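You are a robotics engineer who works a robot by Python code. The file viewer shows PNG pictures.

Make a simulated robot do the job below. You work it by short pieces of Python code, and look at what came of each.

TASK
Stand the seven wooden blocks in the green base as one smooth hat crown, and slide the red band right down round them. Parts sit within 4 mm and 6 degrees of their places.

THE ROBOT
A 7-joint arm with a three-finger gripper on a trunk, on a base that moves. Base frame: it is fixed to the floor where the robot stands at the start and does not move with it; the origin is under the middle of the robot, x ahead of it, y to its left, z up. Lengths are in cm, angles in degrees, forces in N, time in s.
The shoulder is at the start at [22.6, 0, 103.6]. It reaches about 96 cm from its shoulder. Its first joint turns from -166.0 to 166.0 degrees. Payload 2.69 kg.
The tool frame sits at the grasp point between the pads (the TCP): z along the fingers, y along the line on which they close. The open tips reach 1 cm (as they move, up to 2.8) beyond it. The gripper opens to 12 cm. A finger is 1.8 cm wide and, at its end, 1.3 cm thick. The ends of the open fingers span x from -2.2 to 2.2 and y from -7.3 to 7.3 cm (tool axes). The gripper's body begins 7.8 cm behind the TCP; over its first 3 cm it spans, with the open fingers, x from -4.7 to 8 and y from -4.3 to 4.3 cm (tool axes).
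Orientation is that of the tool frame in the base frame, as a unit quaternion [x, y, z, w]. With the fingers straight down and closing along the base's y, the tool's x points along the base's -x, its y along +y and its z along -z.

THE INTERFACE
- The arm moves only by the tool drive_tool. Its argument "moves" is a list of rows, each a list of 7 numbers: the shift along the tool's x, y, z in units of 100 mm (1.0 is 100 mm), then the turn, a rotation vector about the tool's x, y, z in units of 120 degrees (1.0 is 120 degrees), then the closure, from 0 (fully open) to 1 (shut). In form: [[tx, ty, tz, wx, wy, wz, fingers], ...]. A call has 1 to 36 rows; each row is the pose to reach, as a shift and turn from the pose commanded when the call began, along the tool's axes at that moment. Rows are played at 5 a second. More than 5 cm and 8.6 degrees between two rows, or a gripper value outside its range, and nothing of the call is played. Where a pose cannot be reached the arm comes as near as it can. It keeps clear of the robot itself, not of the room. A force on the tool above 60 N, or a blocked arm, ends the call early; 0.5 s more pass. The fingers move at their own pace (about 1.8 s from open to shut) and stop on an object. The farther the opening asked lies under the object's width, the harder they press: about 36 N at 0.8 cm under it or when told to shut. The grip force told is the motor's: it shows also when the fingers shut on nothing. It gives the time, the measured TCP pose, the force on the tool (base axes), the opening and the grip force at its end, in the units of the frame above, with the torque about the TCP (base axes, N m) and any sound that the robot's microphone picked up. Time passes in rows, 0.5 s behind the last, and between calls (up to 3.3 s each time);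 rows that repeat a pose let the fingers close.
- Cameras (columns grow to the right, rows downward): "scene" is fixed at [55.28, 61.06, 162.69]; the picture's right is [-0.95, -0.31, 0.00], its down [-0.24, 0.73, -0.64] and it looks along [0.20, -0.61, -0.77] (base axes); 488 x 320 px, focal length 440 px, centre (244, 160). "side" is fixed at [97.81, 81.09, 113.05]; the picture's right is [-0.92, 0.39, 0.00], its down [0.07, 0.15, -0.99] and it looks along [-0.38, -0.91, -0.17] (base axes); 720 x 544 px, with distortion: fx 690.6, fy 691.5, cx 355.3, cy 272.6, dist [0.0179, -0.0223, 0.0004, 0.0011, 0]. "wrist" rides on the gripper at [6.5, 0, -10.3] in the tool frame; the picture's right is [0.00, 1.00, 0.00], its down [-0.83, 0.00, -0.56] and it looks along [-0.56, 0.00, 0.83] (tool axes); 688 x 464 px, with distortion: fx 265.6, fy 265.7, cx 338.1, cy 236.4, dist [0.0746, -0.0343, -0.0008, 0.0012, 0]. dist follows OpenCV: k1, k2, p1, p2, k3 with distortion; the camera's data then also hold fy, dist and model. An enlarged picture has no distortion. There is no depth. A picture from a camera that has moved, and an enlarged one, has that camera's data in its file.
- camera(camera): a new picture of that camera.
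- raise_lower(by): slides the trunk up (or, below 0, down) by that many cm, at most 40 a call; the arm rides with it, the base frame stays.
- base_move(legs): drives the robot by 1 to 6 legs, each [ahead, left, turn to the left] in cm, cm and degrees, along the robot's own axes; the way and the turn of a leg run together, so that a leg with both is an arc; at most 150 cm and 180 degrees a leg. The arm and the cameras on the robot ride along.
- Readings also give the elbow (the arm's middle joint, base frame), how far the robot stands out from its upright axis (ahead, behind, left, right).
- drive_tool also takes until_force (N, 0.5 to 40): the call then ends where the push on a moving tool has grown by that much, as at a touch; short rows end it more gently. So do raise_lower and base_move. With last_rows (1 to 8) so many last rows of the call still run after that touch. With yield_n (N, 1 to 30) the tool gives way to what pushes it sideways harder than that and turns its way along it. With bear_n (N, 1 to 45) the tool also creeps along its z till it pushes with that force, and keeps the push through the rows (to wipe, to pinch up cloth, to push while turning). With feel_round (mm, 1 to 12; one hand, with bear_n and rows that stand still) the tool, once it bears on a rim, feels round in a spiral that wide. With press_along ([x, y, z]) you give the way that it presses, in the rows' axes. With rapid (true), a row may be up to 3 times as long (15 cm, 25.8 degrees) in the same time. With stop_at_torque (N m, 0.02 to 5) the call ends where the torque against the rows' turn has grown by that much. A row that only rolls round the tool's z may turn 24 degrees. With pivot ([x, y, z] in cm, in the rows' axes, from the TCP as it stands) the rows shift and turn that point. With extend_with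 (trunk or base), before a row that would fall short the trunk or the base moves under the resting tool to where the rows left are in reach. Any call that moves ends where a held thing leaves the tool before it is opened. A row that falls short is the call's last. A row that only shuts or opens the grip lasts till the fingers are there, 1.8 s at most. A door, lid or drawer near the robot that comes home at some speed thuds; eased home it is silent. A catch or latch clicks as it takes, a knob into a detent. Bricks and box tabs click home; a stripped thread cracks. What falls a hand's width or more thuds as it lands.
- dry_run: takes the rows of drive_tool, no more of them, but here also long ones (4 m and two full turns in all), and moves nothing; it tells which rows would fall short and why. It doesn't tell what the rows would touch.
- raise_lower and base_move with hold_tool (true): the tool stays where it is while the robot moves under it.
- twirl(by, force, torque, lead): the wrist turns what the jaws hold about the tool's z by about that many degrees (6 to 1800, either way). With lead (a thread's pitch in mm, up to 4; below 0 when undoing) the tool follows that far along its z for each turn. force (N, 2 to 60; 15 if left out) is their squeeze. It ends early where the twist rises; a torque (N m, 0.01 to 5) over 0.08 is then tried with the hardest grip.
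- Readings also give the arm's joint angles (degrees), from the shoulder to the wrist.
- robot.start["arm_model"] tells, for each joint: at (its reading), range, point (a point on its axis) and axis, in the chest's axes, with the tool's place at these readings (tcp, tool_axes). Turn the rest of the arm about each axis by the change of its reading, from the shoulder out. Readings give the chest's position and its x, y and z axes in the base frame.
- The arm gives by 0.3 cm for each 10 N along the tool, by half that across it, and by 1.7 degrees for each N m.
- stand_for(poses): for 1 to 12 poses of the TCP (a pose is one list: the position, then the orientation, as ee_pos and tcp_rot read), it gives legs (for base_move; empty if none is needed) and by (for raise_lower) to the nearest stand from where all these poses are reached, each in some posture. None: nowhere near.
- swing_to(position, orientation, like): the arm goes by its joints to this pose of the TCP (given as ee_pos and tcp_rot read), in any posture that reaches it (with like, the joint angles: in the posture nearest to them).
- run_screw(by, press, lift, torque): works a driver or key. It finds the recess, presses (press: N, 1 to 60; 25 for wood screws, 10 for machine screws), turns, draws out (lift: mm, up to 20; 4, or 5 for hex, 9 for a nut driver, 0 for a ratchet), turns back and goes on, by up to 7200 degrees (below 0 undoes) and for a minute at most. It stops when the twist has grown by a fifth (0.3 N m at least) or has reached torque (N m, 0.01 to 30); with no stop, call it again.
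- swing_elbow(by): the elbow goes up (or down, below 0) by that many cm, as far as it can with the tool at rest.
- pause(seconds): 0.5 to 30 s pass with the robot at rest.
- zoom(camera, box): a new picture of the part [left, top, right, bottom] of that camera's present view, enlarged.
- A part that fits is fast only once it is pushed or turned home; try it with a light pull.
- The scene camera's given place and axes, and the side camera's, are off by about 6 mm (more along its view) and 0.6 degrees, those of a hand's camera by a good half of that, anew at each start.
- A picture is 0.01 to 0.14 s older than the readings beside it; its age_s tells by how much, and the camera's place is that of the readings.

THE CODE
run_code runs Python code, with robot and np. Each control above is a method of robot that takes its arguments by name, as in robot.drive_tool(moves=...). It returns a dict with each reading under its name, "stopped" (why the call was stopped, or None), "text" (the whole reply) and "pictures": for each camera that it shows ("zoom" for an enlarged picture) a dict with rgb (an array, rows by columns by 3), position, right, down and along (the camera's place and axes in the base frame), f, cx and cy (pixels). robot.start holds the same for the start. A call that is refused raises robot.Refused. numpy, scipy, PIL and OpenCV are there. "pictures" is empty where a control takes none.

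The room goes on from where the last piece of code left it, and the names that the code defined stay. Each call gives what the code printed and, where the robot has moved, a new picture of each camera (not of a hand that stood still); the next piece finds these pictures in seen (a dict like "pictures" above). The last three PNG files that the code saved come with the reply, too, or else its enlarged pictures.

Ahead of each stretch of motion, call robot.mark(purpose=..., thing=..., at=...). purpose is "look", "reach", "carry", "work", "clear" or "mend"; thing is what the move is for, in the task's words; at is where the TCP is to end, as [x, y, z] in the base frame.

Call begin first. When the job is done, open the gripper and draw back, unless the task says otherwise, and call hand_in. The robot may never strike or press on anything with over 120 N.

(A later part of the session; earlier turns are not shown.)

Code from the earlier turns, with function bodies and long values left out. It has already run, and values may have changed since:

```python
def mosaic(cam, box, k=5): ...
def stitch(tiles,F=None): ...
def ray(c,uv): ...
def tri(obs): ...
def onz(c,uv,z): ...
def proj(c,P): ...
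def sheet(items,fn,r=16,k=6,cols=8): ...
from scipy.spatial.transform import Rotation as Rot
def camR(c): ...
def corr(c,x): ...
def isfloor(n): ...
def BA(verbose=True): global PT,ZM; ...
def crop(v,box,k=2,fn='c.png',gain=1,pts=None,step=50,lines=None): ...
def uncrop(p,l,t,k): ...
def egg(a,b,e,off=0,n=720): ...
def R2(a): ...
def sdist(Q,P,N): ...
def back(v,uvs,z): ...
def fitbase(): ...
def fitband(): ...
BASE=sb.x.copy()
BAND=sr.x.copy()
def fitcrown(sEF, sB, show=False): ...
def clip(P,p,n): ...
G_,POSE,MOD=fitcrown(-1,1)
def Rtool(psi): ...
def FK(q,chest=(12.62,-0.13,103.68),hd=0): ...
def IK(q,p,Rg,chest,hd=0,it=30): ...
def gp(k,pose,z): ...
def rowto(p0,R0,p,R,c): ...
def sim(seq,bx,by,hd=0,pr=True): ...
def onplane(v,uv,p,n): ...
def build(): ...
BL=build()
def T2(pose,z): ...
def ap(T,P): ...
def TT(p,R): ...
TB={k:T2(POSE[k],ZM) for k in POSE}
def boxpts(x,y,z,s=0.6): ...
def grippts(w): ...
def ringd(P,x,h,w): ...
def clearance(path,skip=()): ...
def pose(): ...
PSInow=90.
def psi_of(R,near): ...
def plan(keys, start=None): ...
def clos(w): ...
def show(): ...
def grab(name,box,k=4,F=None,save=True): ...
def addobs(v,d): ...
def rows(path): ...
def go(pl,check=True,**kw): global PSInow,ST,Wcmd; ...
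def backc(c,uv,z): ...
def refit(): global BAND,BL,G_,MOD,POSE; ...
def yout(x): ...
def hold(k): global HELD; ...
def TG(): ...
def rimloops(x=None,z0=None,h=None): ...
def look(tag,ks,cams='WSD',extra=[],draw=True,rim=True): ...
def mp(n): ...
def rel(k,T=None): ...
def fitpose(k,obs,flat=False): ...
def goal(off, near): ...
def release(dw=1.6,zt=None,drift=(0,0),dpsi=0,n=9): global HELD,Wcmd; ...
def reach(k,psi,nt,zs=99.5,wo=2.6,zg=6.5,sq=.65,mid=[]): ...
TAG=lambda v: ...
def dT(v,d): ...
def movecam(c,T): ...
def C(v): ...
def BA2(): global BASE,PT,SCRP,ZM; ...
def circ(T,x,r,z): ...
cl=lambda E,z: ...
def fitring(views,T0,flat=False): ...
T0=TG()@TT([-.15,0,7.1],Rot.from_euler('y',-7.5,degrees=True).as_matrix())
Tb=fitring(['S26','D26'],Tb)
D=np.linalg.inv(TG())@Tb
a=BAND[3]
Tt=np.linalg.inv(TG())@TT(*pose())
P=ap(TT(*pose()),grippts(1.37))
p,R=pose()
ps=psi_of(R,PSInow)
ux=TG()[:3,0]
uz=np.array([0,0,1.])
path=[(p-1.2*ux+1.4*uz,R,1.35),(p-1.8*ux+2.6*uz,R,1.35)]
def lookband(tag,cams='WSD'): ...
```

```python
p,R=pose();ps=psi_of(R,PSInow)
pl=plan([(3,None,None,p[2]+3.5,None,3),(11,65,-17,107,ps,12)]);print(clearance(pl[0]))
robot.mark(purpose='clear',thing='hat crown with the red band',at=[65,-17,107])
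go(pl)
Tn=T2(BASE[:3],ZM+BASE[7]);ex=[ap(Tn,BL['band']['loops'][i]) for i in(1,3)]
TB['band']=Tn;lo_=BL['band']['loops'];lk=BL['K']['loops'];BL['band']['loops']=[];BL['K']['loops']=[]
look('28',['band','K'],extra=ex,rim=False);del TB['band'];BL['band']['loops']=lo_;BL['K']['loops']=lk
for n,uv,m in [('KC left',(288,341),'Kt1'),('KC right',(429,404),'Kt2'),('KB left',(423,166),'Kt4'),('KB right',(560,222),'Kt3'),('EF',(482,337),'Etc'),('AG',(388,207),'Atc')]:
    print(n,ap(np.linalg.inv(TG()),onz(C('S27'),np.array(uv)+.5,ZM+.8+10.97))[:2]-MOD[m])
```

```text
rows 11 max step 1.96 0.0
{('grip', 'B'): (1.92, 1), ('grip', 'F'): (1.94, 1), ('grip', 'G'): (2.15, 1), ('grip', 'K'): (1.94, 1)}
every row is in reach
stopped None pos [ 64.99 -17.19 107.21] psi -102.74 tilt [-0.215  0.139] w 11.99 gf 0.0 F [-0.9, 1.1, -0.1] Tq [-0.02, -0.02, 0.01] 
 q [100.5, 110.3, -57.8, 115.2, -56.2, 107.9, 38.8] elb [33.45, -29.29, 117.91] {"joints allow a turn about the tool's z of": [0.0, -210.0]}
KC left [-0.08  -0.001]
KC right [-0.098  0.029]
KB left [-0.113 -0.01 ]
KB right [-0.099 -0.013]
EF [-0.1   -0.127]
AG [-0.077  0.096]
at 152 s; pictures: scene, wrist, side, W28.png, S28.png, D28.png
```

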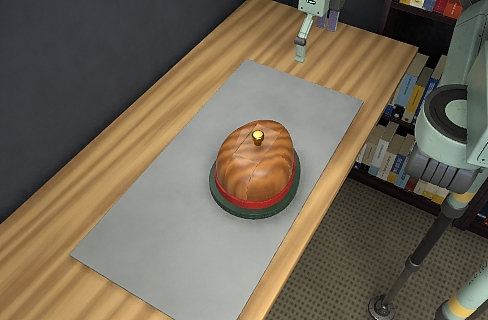

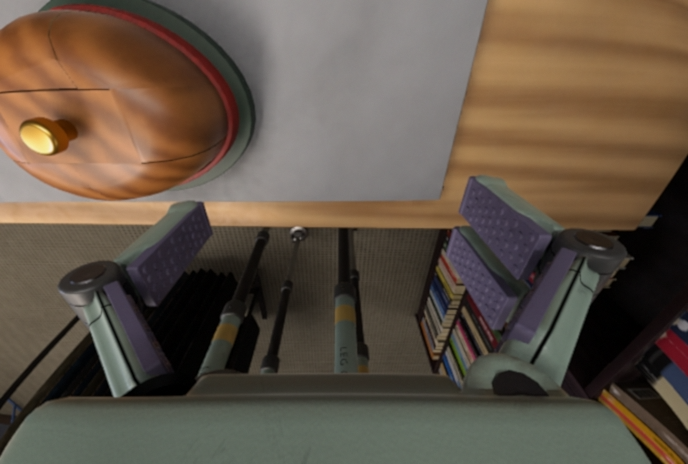

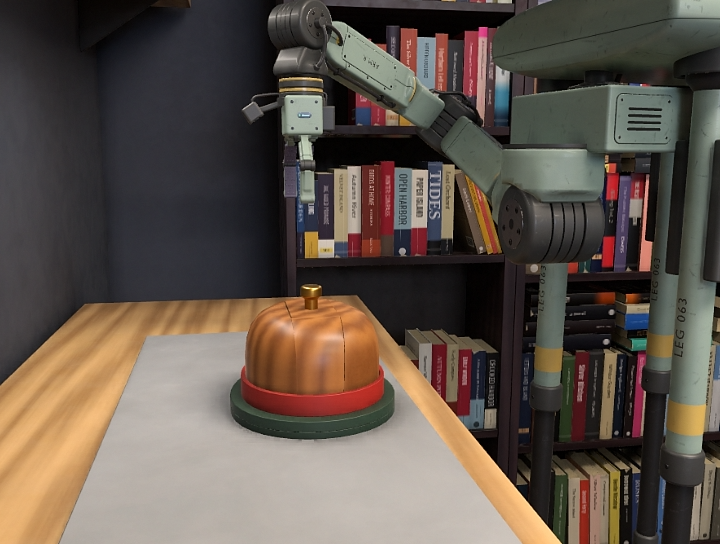

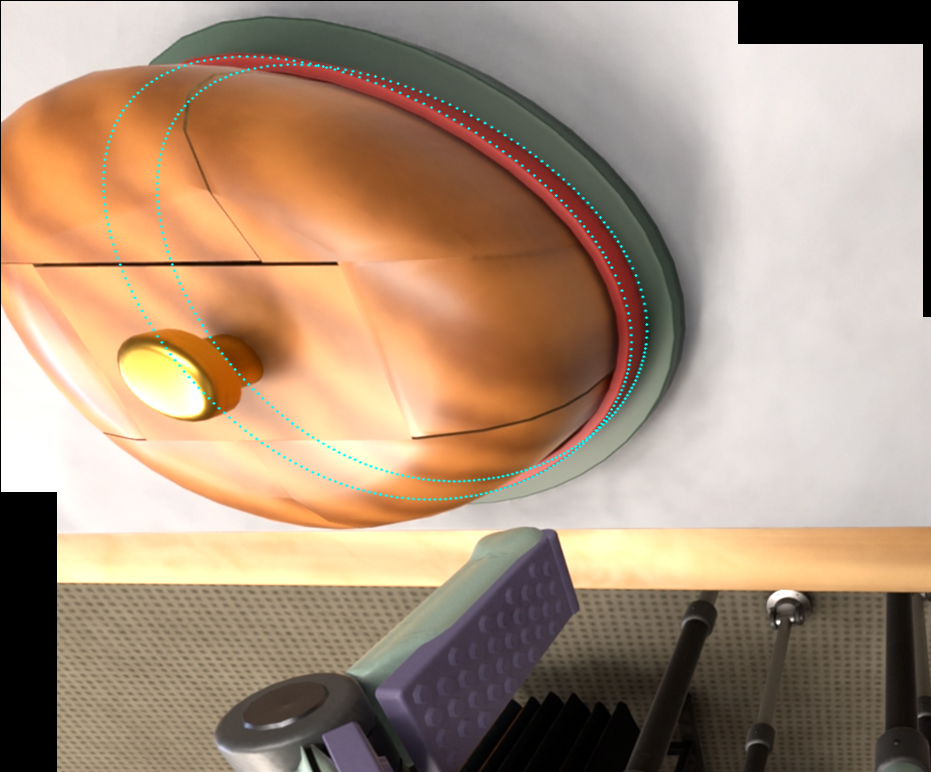

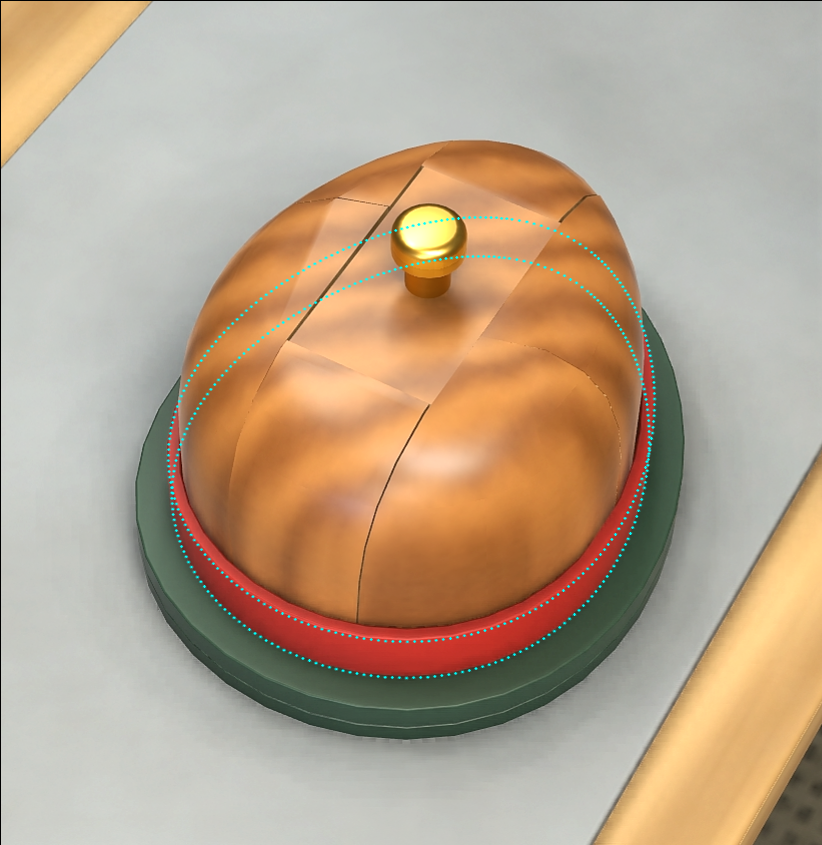

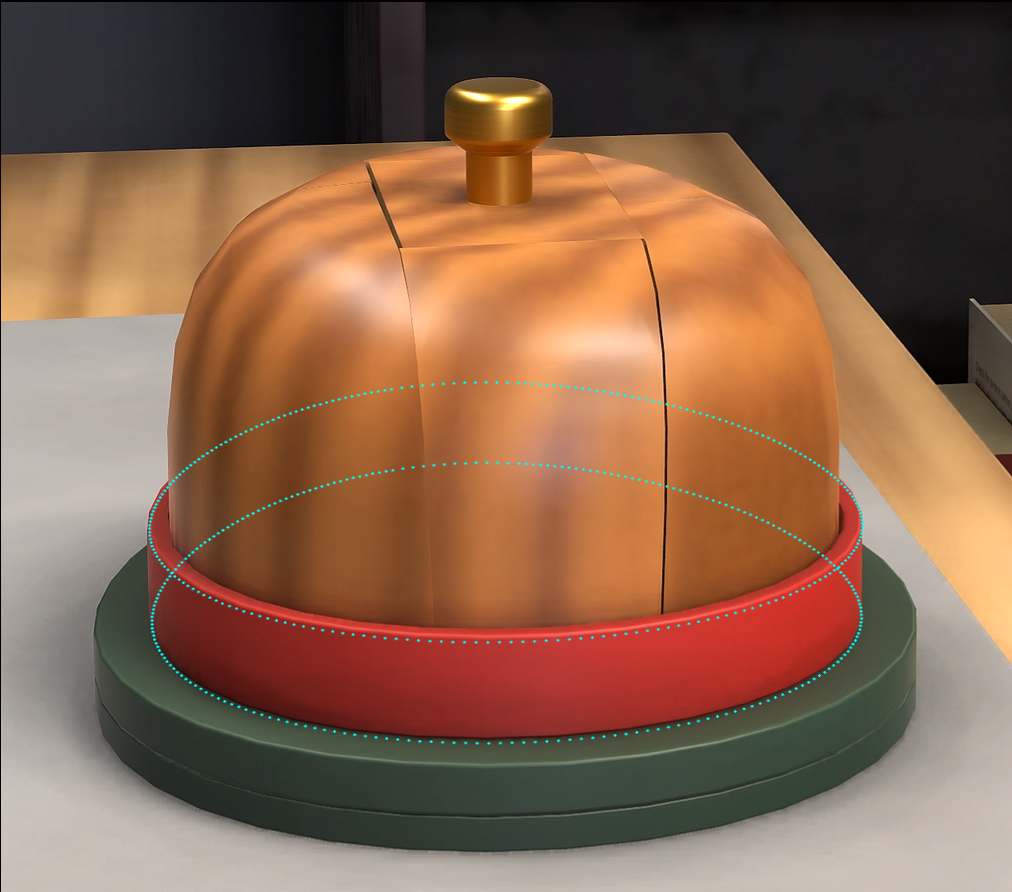

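Request:
hand_in()

```text
Handed in.
```

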